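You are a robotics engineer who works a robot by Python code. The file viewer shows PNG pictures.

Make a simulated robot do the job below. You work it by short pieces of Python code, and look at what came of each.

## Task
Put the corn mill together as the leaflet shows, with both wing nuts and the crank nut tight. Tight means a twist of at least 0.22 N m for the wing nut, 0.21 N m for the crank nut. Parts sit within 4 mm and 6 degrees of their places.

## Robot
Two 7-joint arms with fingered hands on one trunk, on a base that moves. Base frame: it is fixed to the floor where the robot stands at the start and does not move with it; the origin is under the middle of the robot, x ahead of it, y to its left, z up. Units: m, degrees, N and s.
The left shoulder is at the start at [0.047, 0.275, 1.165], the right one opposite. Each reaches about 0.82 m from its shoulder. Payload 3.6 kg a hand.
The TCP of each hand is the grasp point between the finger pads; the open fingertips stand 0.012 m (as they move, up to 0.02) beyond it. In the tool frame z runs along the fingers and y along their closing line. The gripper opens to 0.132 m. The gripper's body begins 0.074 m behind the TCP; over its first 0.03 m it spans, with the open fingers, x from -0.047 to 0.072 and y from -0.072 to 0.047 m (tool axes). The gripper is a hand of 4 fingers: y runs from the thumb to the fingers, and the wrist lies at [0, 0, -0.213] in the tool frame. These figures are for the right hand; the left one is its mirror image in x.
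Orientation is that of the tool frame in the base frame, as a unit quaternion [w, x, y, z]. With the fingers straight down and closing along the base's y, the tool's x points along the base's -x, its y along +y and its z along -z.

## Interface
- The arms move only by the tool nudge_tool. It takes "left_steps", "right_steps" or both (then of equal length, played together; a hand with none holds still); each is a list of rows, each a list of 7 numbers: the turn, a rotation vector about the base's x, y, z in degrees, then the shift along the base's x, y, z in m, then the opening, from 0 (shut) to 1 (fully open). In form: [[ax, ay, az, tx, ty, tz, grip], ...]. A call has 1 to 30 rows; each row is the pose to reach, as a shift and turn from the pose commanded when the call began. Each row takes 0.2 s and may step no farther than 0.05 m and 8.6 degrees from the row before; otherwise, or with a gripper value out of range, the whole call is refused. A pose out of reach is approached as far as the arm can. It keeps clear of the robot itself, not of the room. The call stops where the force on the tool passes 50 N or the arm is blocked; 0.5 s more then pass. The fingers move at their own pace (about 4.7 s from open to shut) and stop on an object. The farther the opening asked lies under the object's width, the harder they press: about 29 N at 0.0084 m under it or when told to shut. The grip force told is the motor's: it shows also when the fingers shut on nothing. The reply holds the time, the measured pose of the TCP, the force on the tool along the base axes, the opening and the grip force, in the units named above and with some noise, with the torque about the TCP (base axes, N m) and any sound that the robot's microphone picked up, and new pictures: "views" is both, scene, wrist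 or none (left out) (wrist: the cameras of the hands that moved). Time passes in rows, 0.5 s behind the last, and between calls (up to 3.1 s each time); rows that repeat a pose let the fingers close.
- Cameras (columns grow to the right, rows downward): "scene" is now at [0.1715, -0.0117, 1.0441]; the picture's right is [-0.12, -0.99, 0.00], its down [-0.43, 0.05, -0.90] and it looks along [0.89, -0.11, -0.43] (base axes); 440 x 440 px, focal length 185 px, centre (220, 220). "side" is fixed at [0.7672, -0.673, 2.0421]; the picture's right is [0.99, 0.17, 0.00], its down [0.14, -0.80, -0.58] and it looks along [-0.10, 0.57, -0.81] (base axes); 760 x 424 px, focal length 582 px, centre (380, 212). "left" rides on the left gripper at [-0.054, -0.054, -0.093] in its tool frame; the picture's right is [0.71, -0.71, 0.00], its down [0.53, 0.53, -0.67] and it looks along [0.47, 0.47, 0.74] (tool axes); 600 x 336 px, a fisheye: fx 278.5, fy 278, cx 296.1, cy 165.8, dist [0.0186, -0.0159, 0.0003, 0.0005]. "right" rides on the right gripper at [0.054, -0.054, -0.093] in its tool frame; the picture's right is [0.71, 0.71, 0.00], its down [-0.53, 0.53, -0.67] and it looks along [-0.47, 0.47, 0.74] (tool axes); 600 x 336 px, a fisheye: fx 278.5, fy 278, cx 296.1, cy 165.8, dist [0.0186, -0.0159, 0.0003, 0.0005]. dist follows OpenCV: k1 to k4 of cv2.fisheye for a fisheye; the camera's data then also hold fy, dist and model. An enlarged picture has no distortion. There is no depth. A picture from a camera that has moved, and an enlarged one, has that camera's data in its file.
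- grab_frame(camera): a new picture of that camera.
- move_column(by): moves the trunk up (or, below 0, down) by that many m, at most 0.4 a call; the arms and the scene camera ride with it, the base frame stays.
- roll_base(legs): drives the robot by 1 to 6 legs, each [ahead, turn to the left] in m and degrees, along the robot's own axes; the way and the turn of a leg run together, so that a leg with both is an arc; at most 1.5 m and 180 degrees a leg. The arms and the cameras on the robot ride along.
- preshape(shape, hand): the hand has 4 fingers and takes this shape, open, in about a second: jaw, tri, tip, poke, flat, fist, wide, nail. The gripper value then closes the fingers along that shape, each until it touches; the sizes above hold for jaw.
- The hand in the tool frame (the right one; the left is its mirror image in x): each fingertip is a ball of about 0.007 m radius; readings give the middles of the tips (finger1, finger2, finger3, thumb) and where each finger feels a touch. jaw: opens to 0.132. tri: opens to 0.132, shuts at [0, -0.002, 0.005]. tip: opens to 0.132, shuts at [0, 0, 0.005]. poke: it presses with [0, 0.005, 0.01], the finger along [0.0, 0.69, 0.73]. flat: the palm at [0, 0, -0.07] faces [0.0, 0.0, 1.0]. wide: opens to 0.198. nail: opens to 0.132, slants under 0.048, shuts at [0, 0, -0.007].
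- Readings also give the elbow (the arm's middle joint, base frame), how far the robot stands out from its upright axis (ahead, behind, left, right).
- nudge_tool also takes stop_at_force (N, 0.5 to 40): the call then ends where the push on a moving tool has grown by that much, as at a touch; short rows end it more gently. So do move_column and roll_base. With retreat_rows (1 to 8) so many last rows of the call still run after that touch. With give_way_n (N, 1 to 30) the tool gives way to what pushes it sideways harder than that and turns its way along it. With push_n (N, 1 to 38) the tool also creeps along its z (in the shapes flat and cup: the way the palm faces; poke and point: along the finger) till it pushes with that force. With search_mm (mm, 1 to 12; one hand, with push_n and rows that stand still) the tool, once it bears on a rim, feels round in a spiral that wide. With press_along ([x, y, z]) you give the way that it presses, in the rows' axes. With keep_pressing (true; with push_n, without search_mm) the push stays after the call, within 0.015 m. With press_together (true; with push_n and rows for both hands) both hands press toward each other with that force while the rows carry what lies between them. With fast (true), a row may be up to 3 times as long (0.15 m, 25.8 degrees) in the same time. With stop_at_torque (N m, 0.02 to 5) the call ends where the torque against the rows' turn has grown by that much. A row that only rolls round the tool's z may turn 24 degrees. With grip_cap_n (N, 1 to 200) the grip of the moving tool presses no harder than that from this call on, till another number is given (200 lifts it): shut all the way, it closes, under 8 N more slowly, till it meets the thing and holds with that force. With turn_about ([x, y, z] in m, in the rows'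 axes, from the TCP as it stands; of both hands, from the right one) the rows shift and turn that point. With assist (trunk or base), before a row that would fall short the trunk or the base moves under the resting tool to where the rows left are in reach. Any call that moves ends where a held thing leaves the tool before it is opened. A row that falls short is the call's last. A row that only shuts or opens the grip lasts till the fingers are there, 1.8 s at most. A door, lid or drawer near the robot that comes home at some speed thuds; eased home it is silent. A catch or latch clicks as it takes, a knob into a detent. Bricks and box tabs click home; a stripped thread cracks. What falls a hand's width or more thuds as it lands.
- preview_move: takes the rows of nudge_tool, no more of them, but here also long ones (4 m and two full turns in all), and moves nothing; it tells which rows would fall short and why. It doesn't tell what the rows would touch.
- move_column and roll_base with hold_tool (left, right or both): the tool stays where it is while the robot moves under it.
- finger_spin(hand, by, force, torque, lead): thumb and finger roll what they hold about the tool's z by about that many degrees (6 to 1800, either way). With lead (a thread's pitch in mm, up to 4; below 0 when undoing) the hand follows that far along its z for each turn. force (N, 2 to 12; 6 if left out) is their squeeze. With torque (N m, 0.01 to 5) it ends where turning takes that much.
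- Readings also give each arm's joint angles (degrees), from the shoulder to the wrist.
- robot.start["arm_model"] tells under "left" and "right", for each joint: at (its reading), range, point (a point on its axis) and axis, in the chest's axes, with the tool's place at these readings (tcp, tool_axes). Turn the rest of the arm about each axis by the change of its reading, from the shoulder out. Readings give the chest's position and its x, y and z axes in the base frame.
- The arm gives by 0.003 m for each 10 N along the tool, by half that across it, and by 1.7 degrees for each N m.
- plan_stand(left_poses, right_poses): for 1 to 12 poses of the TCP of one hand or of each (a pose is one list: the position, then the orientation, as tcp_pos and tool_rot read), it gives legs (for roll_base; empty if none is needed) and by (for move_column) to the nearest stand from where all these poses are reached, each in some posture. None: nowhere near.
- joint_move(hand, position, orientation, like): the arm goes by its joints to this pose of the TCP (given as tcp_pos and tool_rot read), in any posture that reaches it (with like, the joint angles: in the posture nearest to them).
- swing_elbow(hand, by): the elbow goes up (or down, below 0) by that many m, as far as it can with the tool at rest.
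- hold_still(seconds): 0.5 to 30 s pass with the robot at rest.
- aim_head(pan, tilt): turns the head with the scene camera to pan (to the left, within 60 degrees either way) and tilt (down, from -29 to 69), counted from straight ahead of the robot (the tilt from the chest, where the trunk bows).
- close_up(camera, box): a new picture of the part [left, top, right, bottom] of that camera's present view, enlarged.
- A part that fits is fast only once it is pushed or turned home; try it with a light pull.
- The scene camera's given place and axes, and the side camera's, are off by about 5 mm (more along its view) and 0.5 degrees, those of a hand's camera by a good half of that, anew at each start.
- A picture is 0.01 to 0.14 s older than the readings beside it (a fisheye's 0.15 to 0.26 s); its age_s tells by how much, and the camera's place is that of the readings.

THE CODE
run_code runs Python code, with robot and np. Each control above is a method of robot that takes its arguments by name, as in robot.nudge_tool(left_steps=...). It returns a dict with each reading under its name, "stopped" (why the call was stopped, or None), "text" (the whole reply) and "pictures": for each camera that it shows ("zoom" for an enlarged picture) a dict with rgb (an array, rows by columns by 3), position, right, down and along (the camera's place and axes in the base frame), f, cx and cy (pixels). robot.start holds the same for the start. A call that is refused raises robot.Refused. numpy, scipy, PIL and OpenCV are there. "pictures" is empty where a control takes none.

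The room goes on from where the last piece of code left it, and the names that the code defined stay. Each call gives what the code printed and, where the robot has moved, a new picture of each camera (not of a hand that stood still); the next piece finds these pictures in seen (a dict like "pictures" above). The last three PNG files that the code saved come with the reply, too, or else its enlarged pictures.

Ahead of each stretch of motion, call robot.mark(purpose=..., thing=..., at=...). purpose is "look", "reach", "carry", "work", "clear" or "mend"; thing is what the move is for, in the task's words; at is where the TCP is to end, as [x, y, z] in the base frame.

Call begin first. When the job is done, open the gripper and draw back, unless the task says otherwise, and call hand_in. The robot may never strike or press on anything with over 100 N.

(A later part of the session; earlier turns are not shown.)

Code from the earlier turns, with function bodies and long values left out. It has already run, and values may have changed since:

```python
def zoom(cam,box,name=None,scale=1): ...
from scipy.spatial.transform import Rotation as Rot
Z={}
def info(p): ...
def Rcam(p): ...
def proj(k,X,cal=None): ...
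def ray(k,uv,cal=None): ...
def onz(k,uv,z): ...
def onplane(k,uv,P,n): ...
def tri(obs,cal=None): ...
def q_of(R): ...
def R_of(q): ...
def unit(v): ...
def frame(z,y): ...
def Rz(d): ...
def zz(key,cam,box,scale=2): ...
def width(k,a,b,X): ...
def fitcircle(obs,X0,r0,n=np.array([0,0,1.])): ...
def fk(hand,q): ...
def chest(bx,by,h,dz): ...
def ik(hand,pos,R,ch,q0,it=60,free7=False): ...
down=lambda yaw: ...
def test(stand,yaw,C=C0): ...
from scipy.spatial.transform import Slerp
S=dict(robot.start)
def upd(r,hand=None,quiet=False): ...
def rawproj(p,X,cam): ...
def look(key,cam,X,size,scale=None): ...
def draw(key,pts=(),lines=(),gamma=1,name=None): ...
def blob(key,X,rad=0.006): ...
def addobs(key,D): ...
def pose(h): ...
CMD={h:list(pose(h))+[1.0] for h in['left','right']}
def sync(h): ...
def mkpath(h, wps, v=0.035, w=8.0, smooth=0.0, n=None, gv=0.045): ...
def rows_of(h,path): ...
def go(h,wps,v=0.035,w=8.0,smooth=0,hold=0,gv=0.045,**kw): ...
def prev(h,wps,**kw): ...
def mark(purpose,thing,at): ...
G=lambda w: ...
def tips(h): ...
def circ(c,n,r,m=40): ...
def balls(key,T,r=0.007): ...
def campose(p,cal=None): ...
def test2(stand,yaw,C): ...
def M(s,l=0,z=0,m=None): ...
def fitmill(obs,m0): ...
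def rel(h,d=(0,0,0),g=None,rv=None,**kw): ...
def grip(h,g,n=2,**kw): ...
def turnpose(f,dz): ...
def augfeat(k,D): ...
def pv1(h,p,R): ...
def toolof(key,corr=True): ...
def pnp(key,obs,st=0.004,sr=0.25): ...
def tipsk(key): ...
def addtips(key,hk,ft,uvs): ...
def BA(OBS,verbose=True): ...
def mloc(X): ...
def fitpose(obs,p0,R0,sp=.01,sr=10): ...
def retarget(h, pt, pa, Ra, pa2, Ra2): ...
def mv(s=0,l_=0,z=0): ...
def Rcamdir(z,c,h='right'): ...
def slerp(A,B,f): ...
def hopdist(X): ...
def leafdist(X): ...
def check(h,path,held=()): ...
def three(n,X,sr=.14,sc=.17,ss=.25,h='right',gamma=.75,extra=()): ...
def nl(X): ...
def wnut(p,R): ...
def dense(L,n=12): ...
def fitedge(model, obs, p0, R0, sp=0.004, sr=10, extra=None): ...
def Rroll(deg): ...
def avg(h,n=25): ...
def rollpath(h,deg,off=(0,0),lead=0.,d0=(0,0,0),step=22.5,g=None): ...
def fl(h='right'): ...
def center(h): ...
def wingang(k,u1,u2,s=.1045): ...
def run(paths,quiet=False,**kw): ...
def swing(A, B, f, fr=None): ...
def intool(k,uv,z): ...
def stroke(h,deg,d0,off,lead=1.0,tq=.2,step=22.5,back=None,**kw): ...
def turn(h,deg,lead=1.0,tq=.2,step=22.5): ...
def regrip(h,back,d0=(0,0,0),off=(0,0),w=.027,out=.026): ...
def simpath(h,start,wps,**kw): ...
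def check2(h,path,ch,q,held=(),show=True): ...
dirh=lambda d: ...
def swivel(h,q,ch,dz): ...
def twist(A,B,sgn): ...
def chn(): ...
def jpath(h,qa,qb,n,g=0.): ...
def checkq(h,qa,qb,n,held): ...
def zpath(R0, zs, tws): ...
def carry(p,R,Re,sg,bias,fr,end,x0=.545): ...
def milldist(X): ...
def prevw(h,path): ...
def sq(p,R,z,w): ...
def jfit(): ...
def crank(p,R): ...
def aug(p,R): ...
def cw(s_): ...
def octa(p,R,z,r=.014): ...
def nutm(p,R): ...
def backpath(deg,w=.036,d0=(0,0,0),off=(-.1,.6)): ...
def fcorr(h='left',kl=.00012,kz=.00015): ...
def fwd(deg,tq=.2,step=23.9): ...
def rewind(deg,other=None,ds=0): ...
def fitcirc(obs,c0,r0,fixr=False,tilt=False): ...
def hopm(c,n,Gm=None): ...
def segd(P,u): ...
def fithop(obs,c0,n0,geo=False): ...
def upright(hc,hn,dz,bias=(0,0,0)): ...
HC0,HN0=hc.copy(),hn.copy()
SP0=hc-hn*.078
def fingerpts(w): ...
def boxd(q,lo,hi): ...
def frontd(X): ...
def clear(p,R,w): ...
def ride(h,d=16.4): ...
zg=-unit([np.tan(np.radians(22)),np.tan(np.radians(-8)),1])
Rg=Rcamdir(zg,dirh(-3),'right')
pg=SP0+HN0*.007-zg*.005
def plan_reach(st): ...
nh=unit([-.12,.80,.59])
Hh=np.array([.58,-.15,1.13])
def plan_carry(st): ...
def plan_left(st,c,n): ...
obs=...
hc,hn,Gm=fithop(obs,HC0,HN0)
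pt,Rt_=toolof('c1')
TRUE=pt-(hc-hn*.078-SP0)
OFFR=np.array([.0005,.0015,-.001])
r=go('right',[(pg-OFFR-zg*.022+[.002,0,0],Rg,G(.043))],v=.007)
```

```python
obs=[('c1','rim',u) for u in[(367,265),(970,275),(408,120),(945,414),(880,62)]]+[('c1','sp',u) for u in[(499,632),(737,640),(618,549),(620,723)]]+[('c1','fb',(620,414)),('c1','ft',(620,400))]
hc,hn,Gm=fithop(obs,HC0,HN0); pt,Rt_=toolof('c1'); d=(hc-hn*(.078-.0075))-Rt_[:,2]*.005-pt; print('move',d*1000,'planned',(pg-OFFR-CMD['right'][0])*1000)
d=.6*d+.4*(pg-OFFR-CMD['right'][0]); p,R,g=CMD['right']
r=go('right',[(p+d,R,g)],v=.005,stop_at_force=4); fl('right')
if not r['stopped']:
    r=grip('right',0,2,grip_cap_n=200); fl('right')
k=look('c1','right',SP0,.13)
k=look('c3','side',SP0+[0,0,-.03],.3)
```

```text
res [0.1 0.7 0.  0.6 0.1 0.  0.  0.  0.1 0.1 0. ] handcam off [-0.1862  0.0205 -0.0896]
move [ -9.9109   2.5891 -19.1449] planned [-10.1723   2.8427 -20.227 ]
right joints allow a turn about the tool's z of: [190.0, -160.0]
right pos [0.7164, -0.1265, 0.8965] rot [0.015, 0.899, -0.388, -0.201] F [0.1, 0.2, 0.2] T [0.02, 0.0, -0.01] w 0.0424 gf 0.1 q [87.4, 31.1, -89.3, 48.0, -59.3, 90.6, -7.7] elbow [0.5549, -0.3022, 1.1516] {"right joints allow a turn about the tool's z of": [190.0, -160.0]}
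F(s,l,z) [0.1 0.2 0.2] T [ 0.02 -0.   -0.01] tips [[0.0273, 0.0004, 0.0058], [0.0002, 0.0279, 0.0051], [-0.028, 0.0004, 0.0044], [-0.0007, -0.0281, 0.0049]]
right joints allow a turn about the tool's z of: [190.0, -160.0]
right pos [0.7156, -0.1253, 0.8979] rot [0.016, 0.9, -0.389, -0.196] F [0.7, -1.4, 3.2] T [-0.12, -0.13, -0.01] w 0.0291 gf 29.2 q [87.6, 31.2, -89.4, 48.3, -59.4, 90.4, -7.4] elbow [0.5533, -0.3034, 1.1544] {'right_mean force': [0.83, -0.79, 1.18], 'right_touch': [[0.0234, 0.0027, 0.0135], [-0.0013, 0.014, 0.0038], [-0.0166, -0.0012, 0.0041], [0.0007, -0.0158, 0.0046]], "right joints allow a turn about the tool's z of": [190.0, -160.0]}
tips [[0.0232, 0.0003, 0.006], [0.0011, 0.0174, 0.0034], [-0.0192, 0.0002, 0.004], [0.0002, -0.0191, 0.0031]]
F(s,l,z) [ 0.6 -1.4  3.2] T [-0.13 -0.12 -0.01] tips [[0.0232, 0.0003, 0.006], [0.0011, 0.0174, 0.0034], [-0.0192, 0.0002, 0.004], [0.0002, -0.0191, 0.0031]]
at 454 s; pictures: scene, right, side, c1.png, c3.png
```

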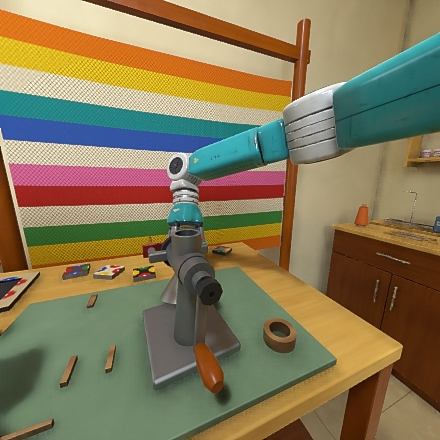

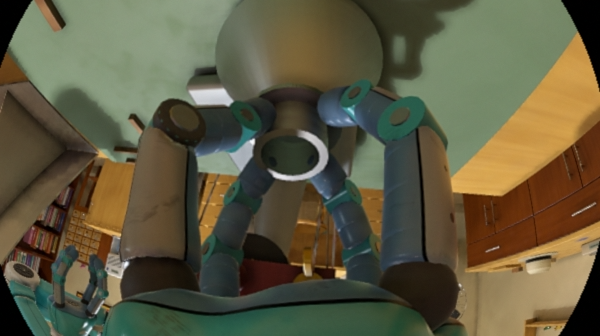

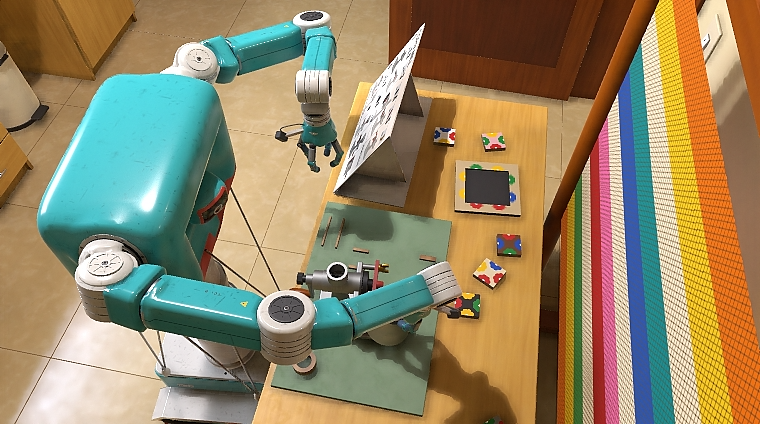

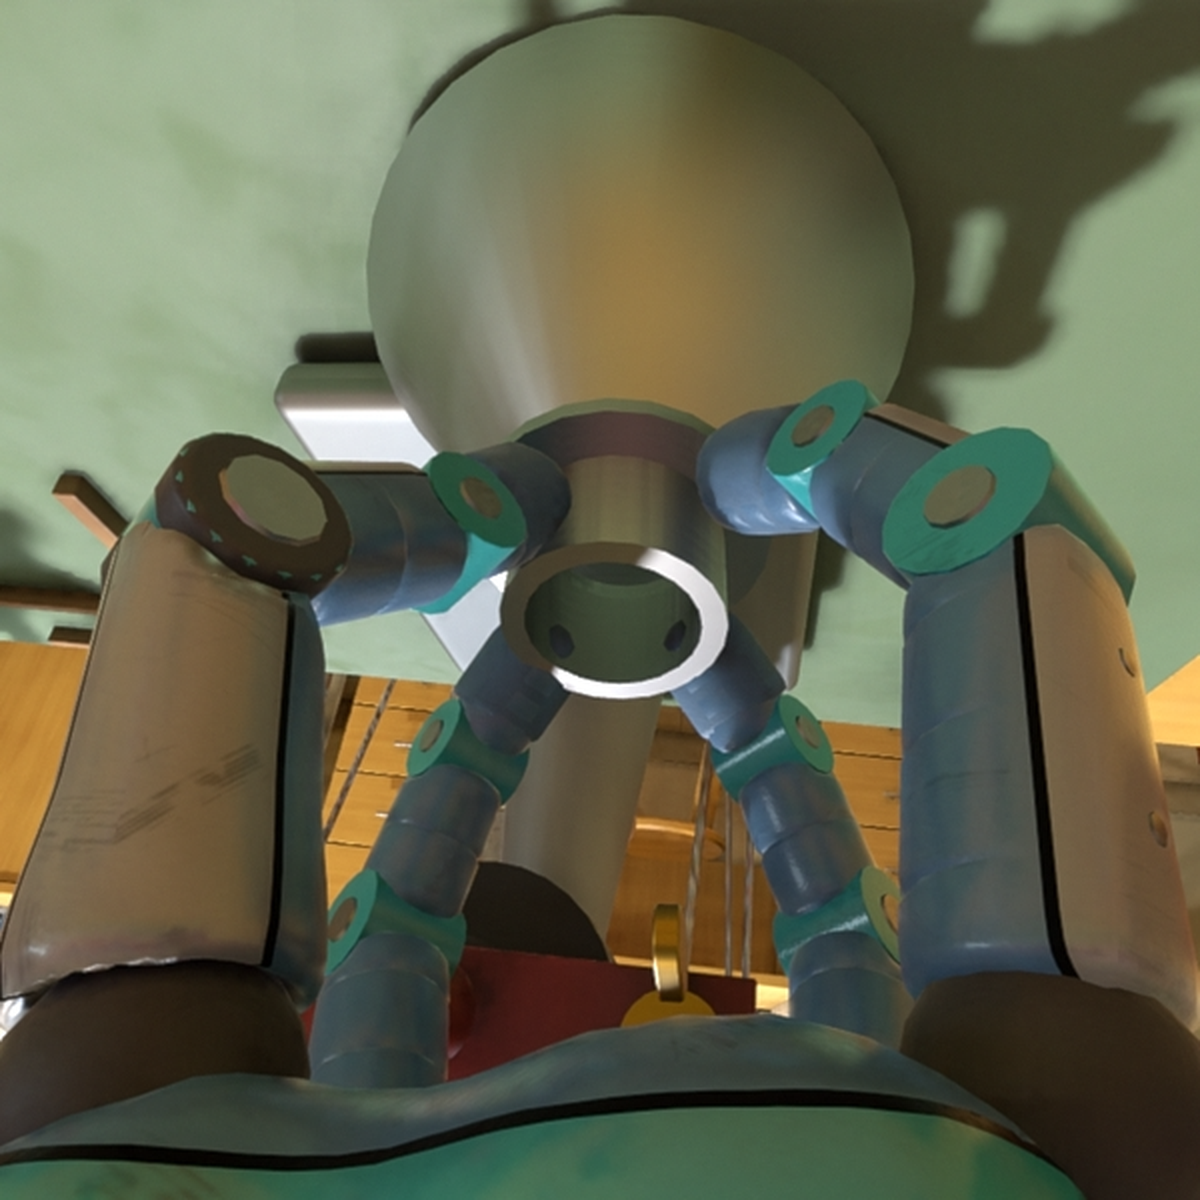

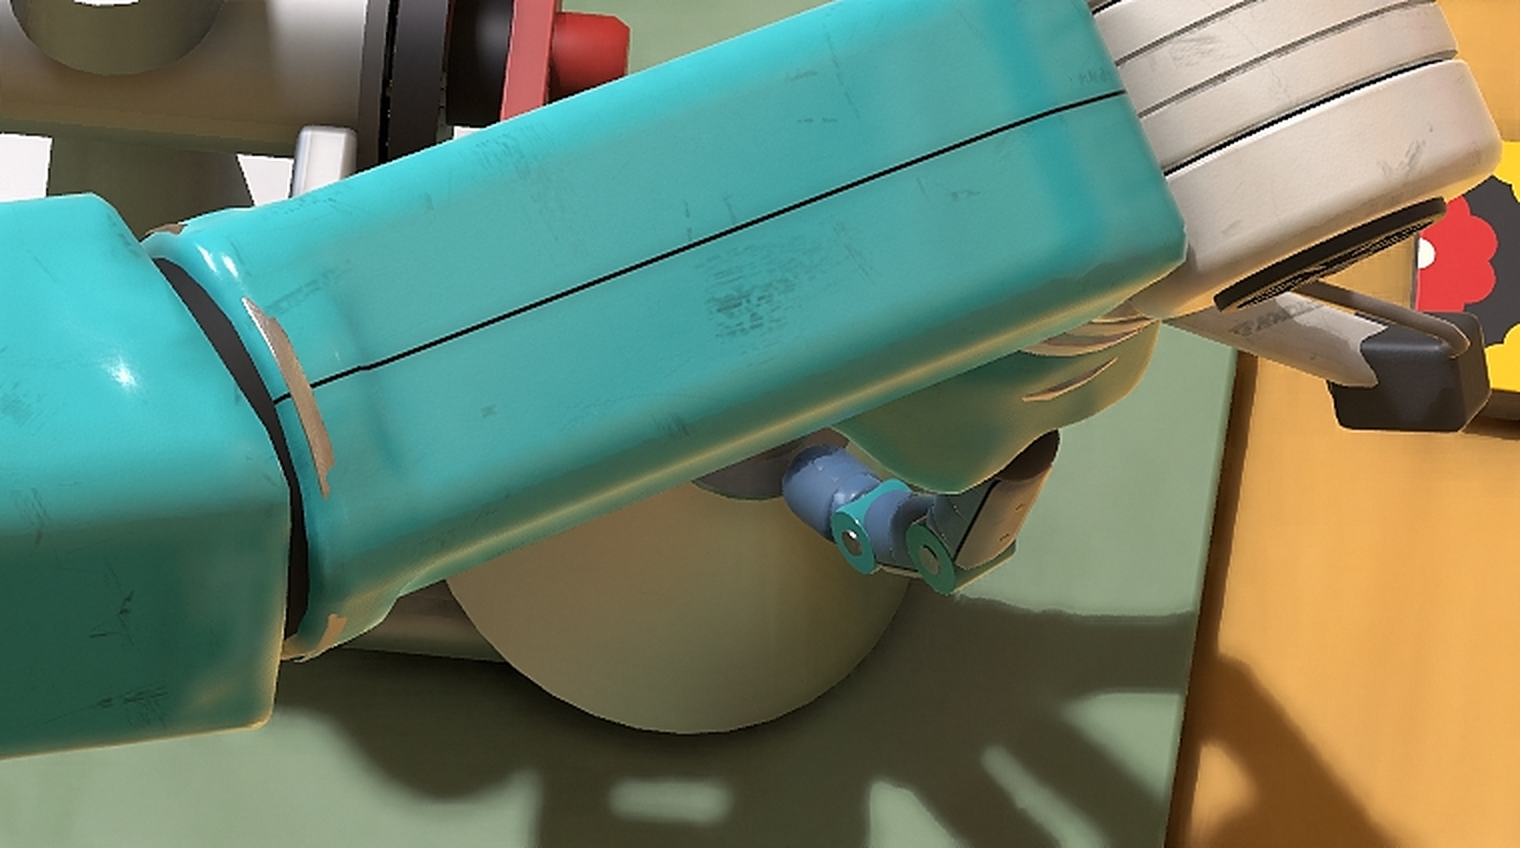

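```python
p,R,g=CMD['right']; PG=p.copy()
mark('mend','hopper',Hh-nh*.075)
r=run({'right':[(p+np.array([.012,-.006,.022])*f,R,0) for f in(.12,.3,.55,.8,1)]}); fl('right')
k=look('c3','side',SP0+[0,0,-.03],.3)
k=look('c1','right',SP0,.14)
```

```text
right joints allow a turn about the tool's z of: [190.0, -160.0]
right pos [0.7277, -0.1324, 0.9186] rot [0.015, 0.899, -0.389, -0.201] F [-0.5, -0.2, -0.8] T [-0.05, -0.04, -0.01] w 0.0281 gf 29.4 q [89.2, 30.0, -88.8, 42.5, -58.8, 94.4, -10.4] elbow [0.554, -0.2936, 1.16] {'right_touch': [[0.0156, -0.0009, 0.0045], [0.0003, 0.0142, 0.0039], [-0.0144, -0.0006, 0.0029], [0.0001, -0.0154, 0.0033]], "right joints allow a turn about the tool's z of": [190.0, -160.0]}
F(s,l,z) [-0.5 -0.2 -0.8] T [-0.05 -0.04 -0.01] tips [[0.0185, -0.0005, 0.0044], [0.0011, 0.0174, 0.0034], [-0.0171, 0.0006, 0.0034], [-0.0001, -0.0181, 0.0043]]
at 455 s; pictures: scene, right, side, c3.png, c1.png
```

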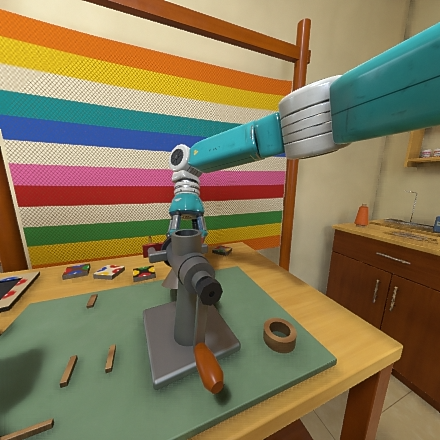

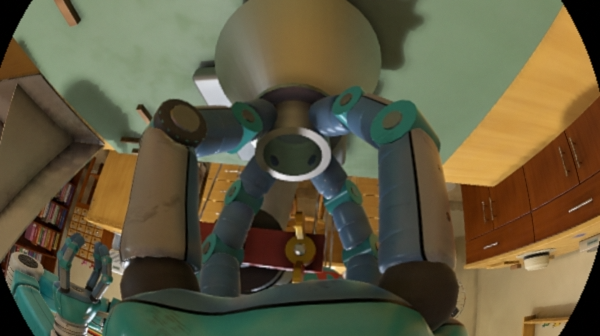

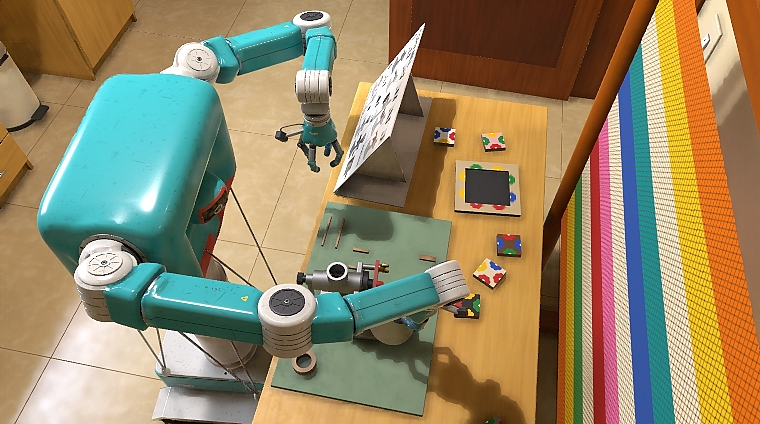

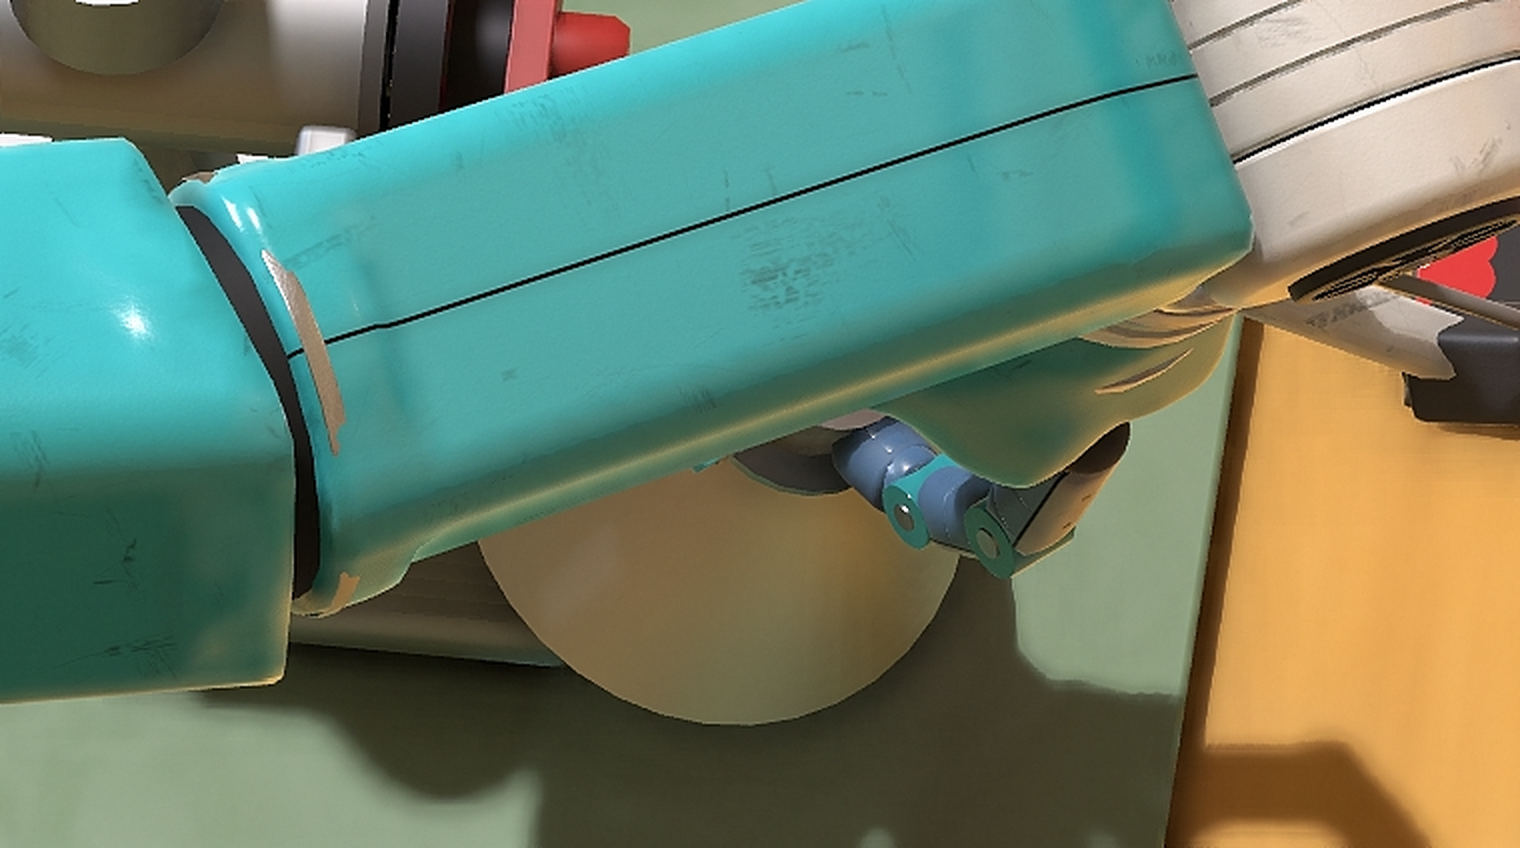

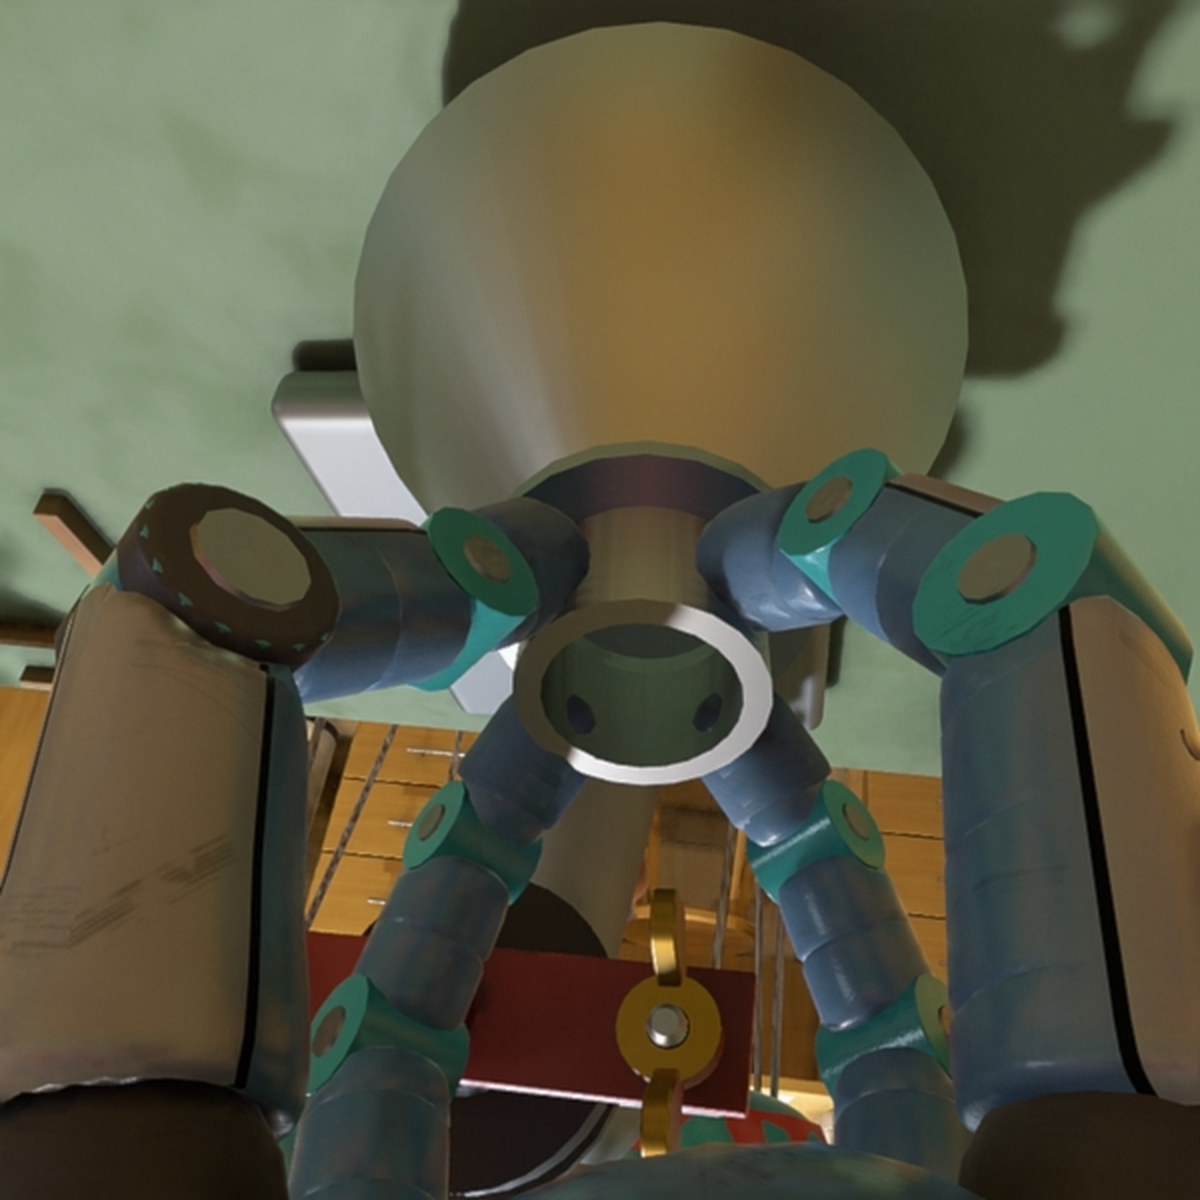

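```python
obs=[('c1','rim',u) for u in[(354,320),(968,330),(660,22),(445,106),(930,474),(420,510)]]+[('c1','sp',u) for u in[(513,690),(773,692),(643,599),(643,784)]]+[('c1','fb',(643,456)),('c1','ft',(643,441))]
pt,Rt_=toolof('c1'); hc,hn,Gm=fithop(obs,HC0+[.012,-.006,.022],HN0); cT=Rt_.T@(hc-pt); nT=Rt_.T@hn; print(cT*1000,nT)
p,R,_=CMD['right']; Q=Rot.align_vectors([nT],[[0,0,1.]])[0].as_matrix()   # hopper frame in the tool
Rl=[X@Q.T for X in zpath(R@Q,[R@nT,[-.2,.35,-.9],[-.15,.9,-.35],[-.12,.97,.2],nh],[0]*5)]
wp=[(p+[.018,-.012,.010],R,0),(p+[.022,-.075,.03],R,0),(np.array([.70,-.28,1.0]),Rl[1],0),(np.array([.645,-.295,1.04]),Rl[2],0),(np.array([.607,-.26,1.07]),Rl[3],0),(Hh-Rl[4]@cT,Rl[4],0)]
pr=mkpath('right',wp,v=.02,w=7,smooth=1)
print(np.min([clear(p_,R_,.023) for p_,R_,g in pr],0))
def conepts(c,n): return np.vstack([circ(c-n*d,n,r_,m=24) for d,r_ in((0,.0535),(.015,.044),(.03,.0345),(.045,.025),(.06,.023))])
print('cone to mill',min(min(frontd(conepts(p_+R_@cT,R_@nT)).min()/1000,min(milldist(X) for X in conepts(p_+R_@cT,R_@nT))) for p_,R_,g in pr))
check2('right',pr,chn(),np.array(S['right_joint angles']))
pL,RL,_=CMD['left']; RLh=zpath(RL,[-nh],[0])[0]
pl=mkpath('left',[(pL+[-.005,-.06,.07],slerp(RL,RLh,.25) if False else Slerp([0,1],Rot.from_matrix([RL,RLh]))(.25).as_matrix(),G(.06)),(Hh+nh*.10+[0,.01,-.02],RLh,1.0),(Hh+nh*.04,RLh,1.0)],smooth=2,n=len(pr))
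check2('left',pl,chn(),np.array(S['left_joint angles']))
rr=np.array(rows_of('right',pr)); print(np.linalg.norm(rr[-1,:3]))
t=robot.preview_move(left_steps=rows_of('left',pl),right_steps=rr.tolist())['text'].split('\n')[0]; print(t)
```

```text
res [0.2 0.2 0.1 0.1 0.3 0.3 0.1 0.1 0.  0.2 0.2 0.1] handcam off [-0.1613  0.018  -0.078 ]
[ 6.007  -3.0726 74.0942] [ 0.0783 -0.0413  0.9961]
[21.2 33.8 42.  59. ]
cone to mill 0.020083474489008758
25 rows err 0.0001 {('hand', 'mill'): (0.021, 0)} 
   q end [ 39.  66. -57.  95.  26.  81. -61.] min [ 39.  28. -89.  33. -59.  81. -61.] max [ 90.  80. -57.  95.  26. 100. -15.] elbow [ 0.41 -0.53  1.05]
25 rows err 0.0002 {} 
   q end [  83.   19.  -41.   99.  -98.   68. -106.] min [  66.   19.  -44.   99.  -98.   68. -109.] max [  83.   56.  -36.  132.  -81.   99. -103.] elbow [0.5  0.29 1.13]
117.32688306927767
every row is in reach
at 455 s; pictures: scene, side
```

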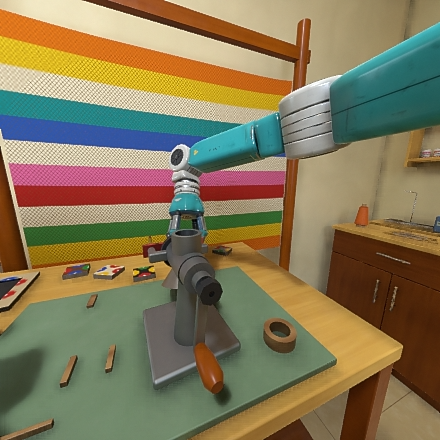

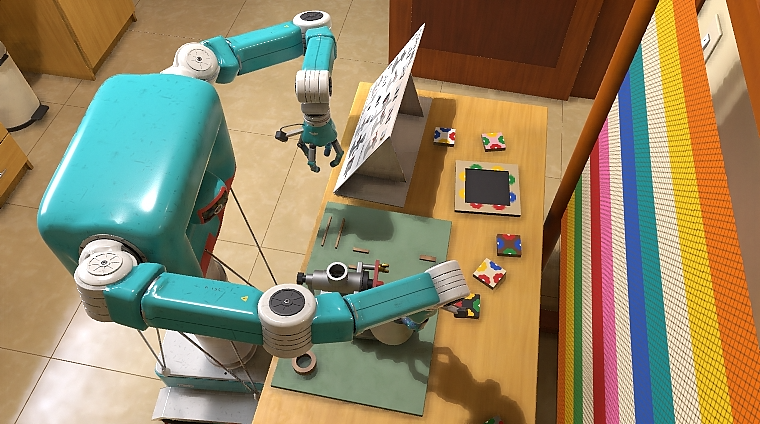

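```python
mark('mend','hopper',pr[-1][0])
r=run({'left':pl,'right':pr}); print([x for x in r['text'].split('\n') if 'heard' in x])
k=look('c3','side',Hh,.3)
k=look('c2','scene',Hh,.24)
k=look('c1','left',Hh,.2)
```

```text
left joints allow a turn about the tool's z of: [60.0, -280.0] | right joints allow a turn about the tool's z of: [260.0, -190.0]
left pos [0.5749, -0.1213, 1.1543] rot [0.388, 0.69, 0.566, -0.23] F [-0.4, -0.3, 0.9] T [-0.02, 0.0, 0.04] w 0.1308 gf 0.1 q [83.5, 18.9, -41.3, 98.0, -98.2, 68.2, -105.5] elbow [0.5045, 0.2907, 1.1345] {"left joints allow a turn about the tool's z of": [60.0, -280.0]}
right pos [0.5878, -0.2101, 1.0875] rot [0.723, -0.396, 0.167, 0.541] F [-0.6, 0.1, -2.0] T [-0.05, -0.03, -0.02] w 0.0285 gf 28.9 q [40.4, 66.7, -58.9, 96.0, 28.1, 81.4, -62.6] elbow [0.4065, -0.5289, 1.0532] {'right_touch': [[0.0152, 0.0003, 0.0043], [-0.0006, 0.0155, 0.0043], [-0.0142, 0.0002, 0.0031], [-0.0005, -0.015, 0.0042]], "right joints allow a turn about the tool's z of": [260.0, -190.0]}
[]
at 461 s; pictures: scene, right, left, side, c3.png, c2.png, c1.png
```

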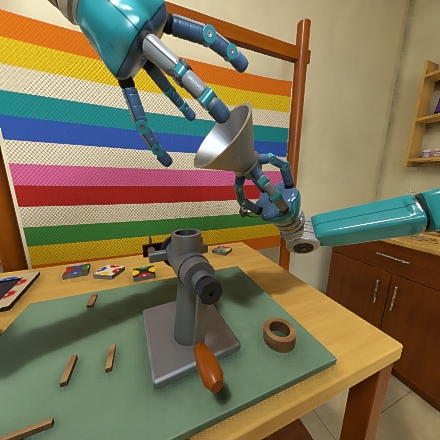

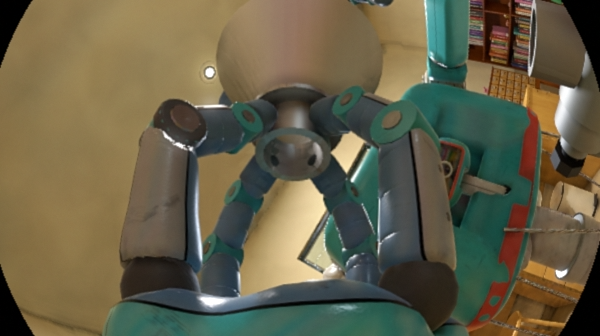

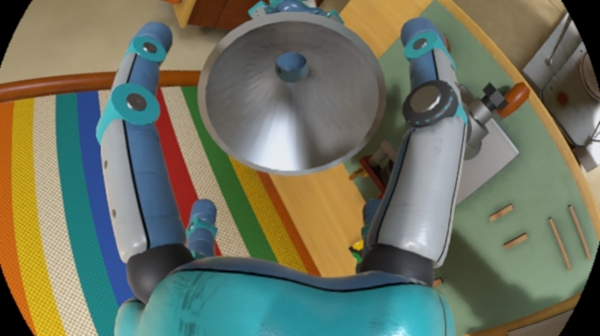

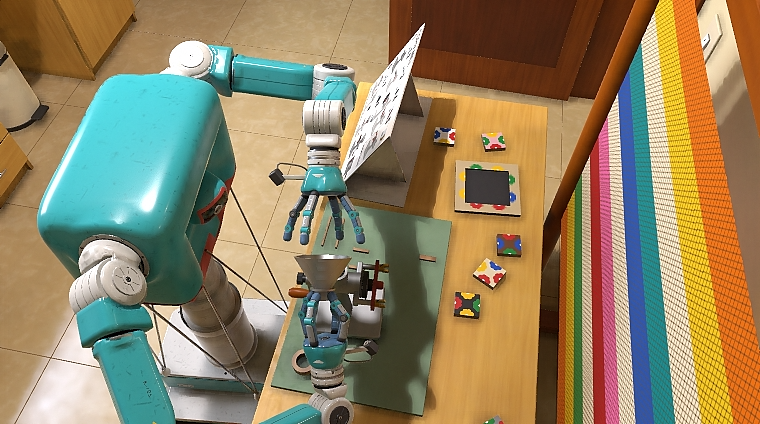

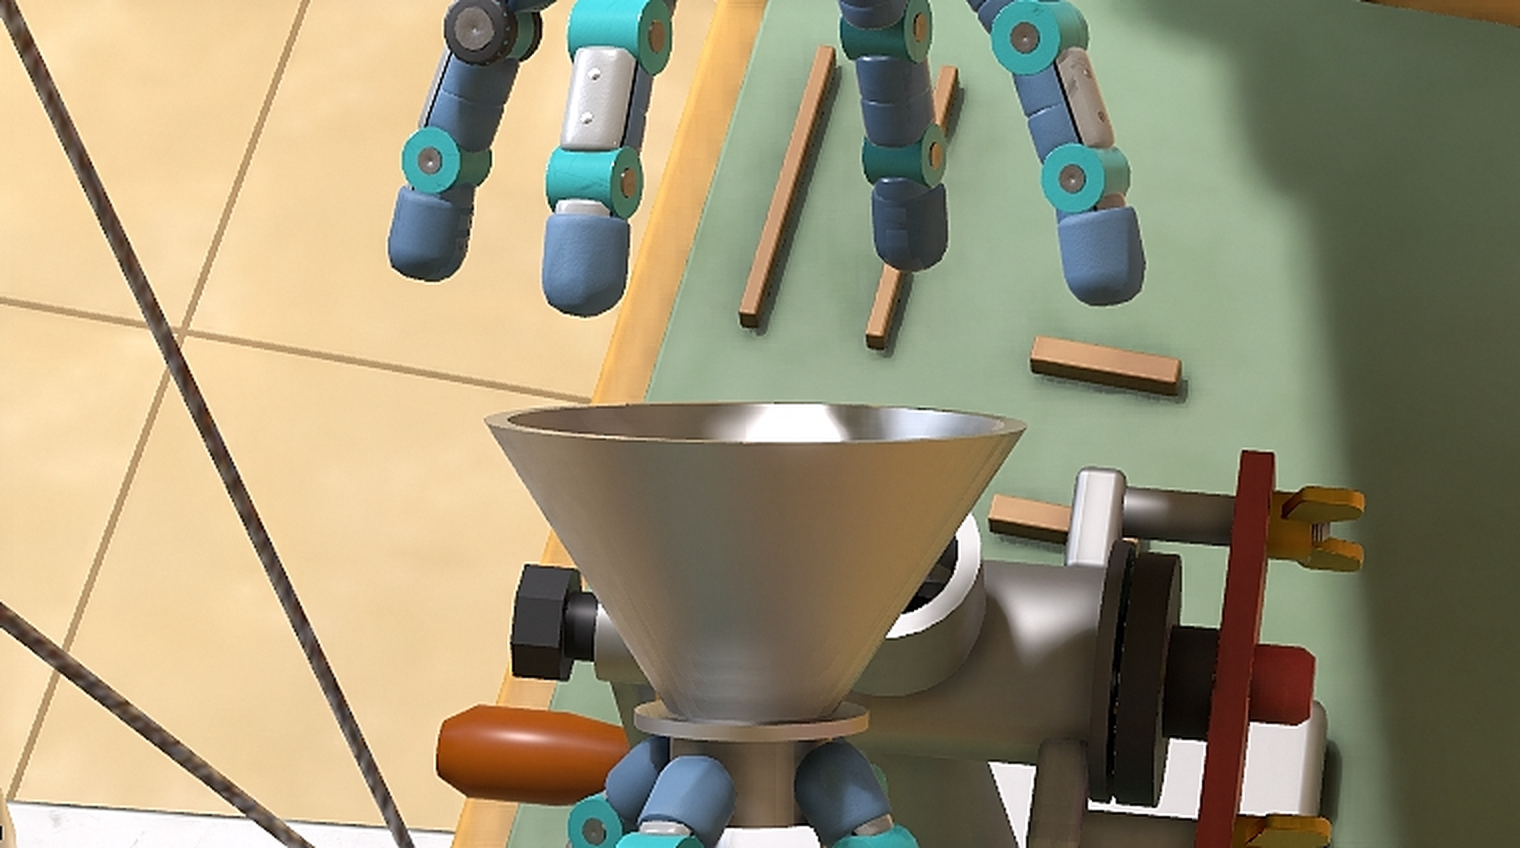

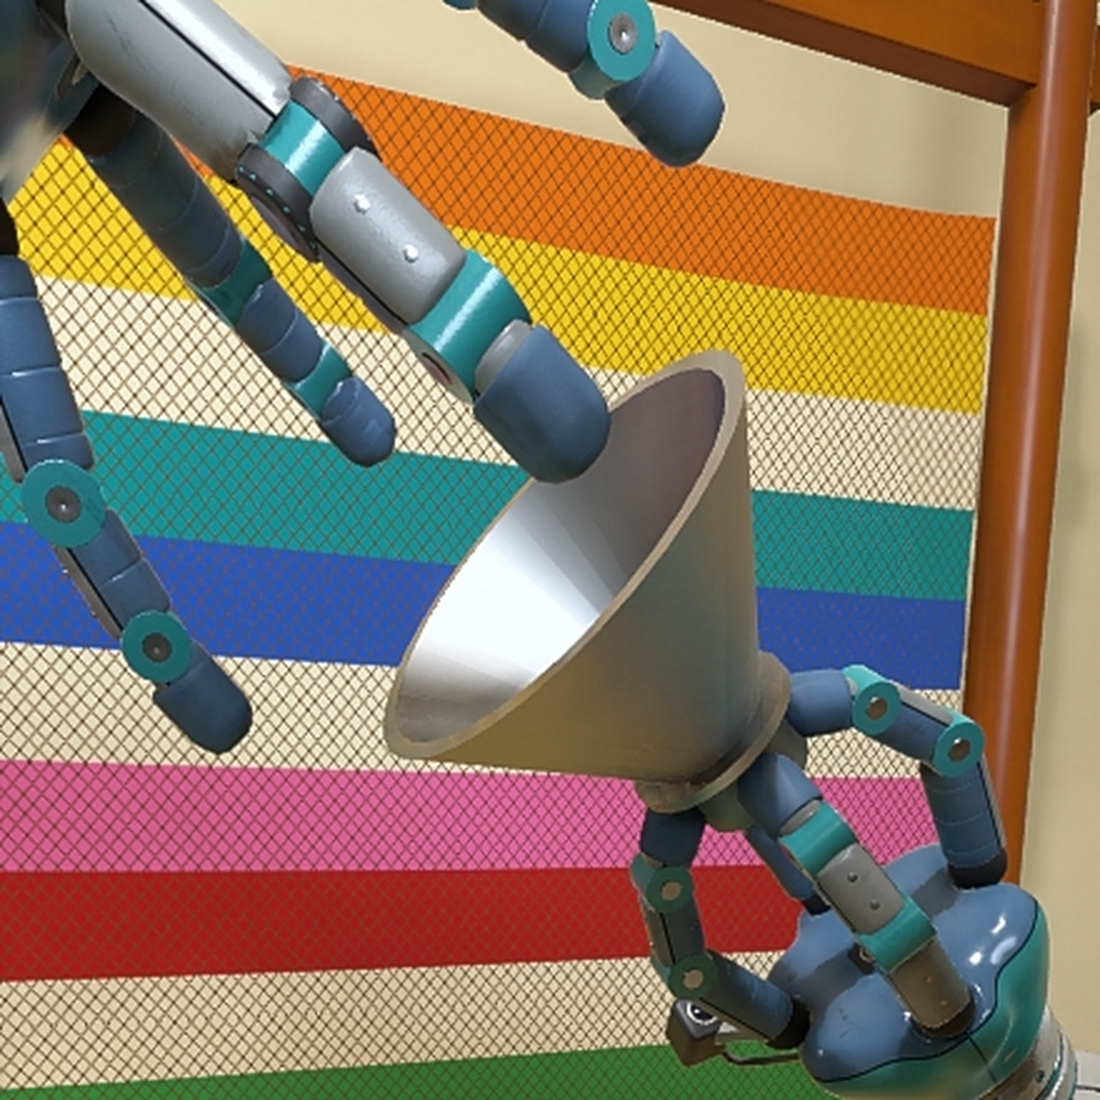

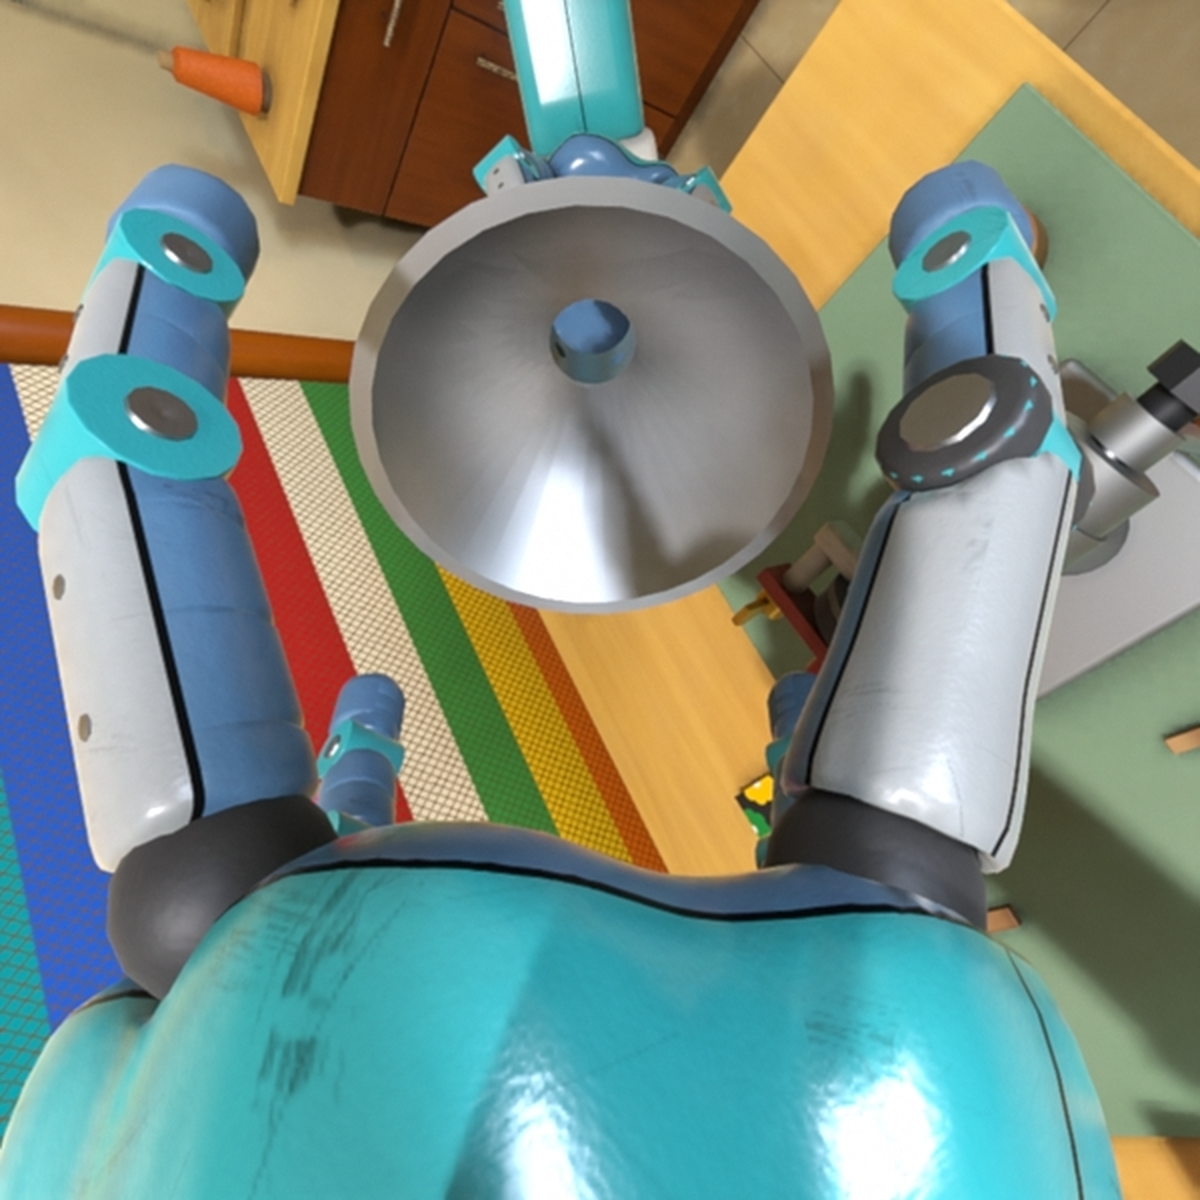

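```python
obs=[('c3','rim',u) for u in[(485,420),(1027,428),(760,444),(760,402)]]+[('c3','fb',(635,724)),('c3','fb',(869,725)),('c3','fb',(752,741))]
obs+=[('c2','rim',u) for u in[(384,725),(410,758),(715,350),(745,390),(530,480),(610,412)]]
hc,hn,Gm=fithop(obs,Hh,nh); print((hc-Hh)*1000,hn,nh)
TT=[tri({'c3':u3,'c2':u2}) for u3,u2 in(((426,243),(553,427)),((586,276),(681,118)),((911,235),(216,719)),((1104,266),(367,436)))]; print([e for _,e in TT]); TT=np.array([t for t,_ in TT])
cL=TT.mean(0); nL=np.linalg.svd(TT-cL)[2][2]; nL*=np.sign(nL@nh); print('tips centre-cmd',(cL-(CMD['left'][0]-nh*.005))*1000,nL,np.linalg.norm(TT-cL,axis=1))
c1_,_,n1=fitcirc({'c1':[(350,400),(835,400),(595,176),(595,614),(420,236),(760,235),(440,565),(740,567)]},Hh,.0533,True,False) if False else (None,None,None)
ob1=[('c1','rim',u) for u in[(350,400),(835,400),(595,176),(595,614),(420,236),(440,565)]]+[('c1','thr',u) for u in[(550,341),(636,341),(593,298),(593,383)]]
h1,n1,_=fithop(ob1,Hh,nh); pt,Rt_=toolof('c1'); print('in left tool',Rt_.T@(h1-pt)*1000,Rt_.T@n1,' by fixed cams',CMD['left'][1].T@(hc-cL)*1000+[0,0,5],CMD['left'][1].T@hn)
for k in('c2','c3'): draw(k,lines=list(hopm(hc,hn).values())+balls(k,TT,.0075))
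```

```text
res [0.1 0.1 0.3 0.4 0.1 0.3 0.4 0.1 0.3 0.1 0.  0.  1.2] handcam off [0. 0. 0.]
[-0.6589  1.5866 -1.603 ] [-0.1151  0.8042  0.5831] [-0.1199  0.799   0.5893]
[[0.4, 0.4], [0.2, 0.2], [0.4, 0.4], [0.4, 0.4]]
tips centre-cmd [-0.6174 -0.6613 -1.8227] [-0.1189  0.7967  0.5926] [0.0743 0.0733 0.0731 0.0737]
res [0.3 0.1 0.2 0.1 0.4 0.  0.  0.1 0.  0. ] handcam off [0. 0. 0.]
in left tool [ 2.2907  0.3608 38.961 ] [ 0.0111  0.0066 -0.9999]  by fixed cams [ 1.1677 -0.1123 38.0694] [ 0.009   0.0025 -1.    ]
at 461 s; pictures: c2.png, c3.png
```

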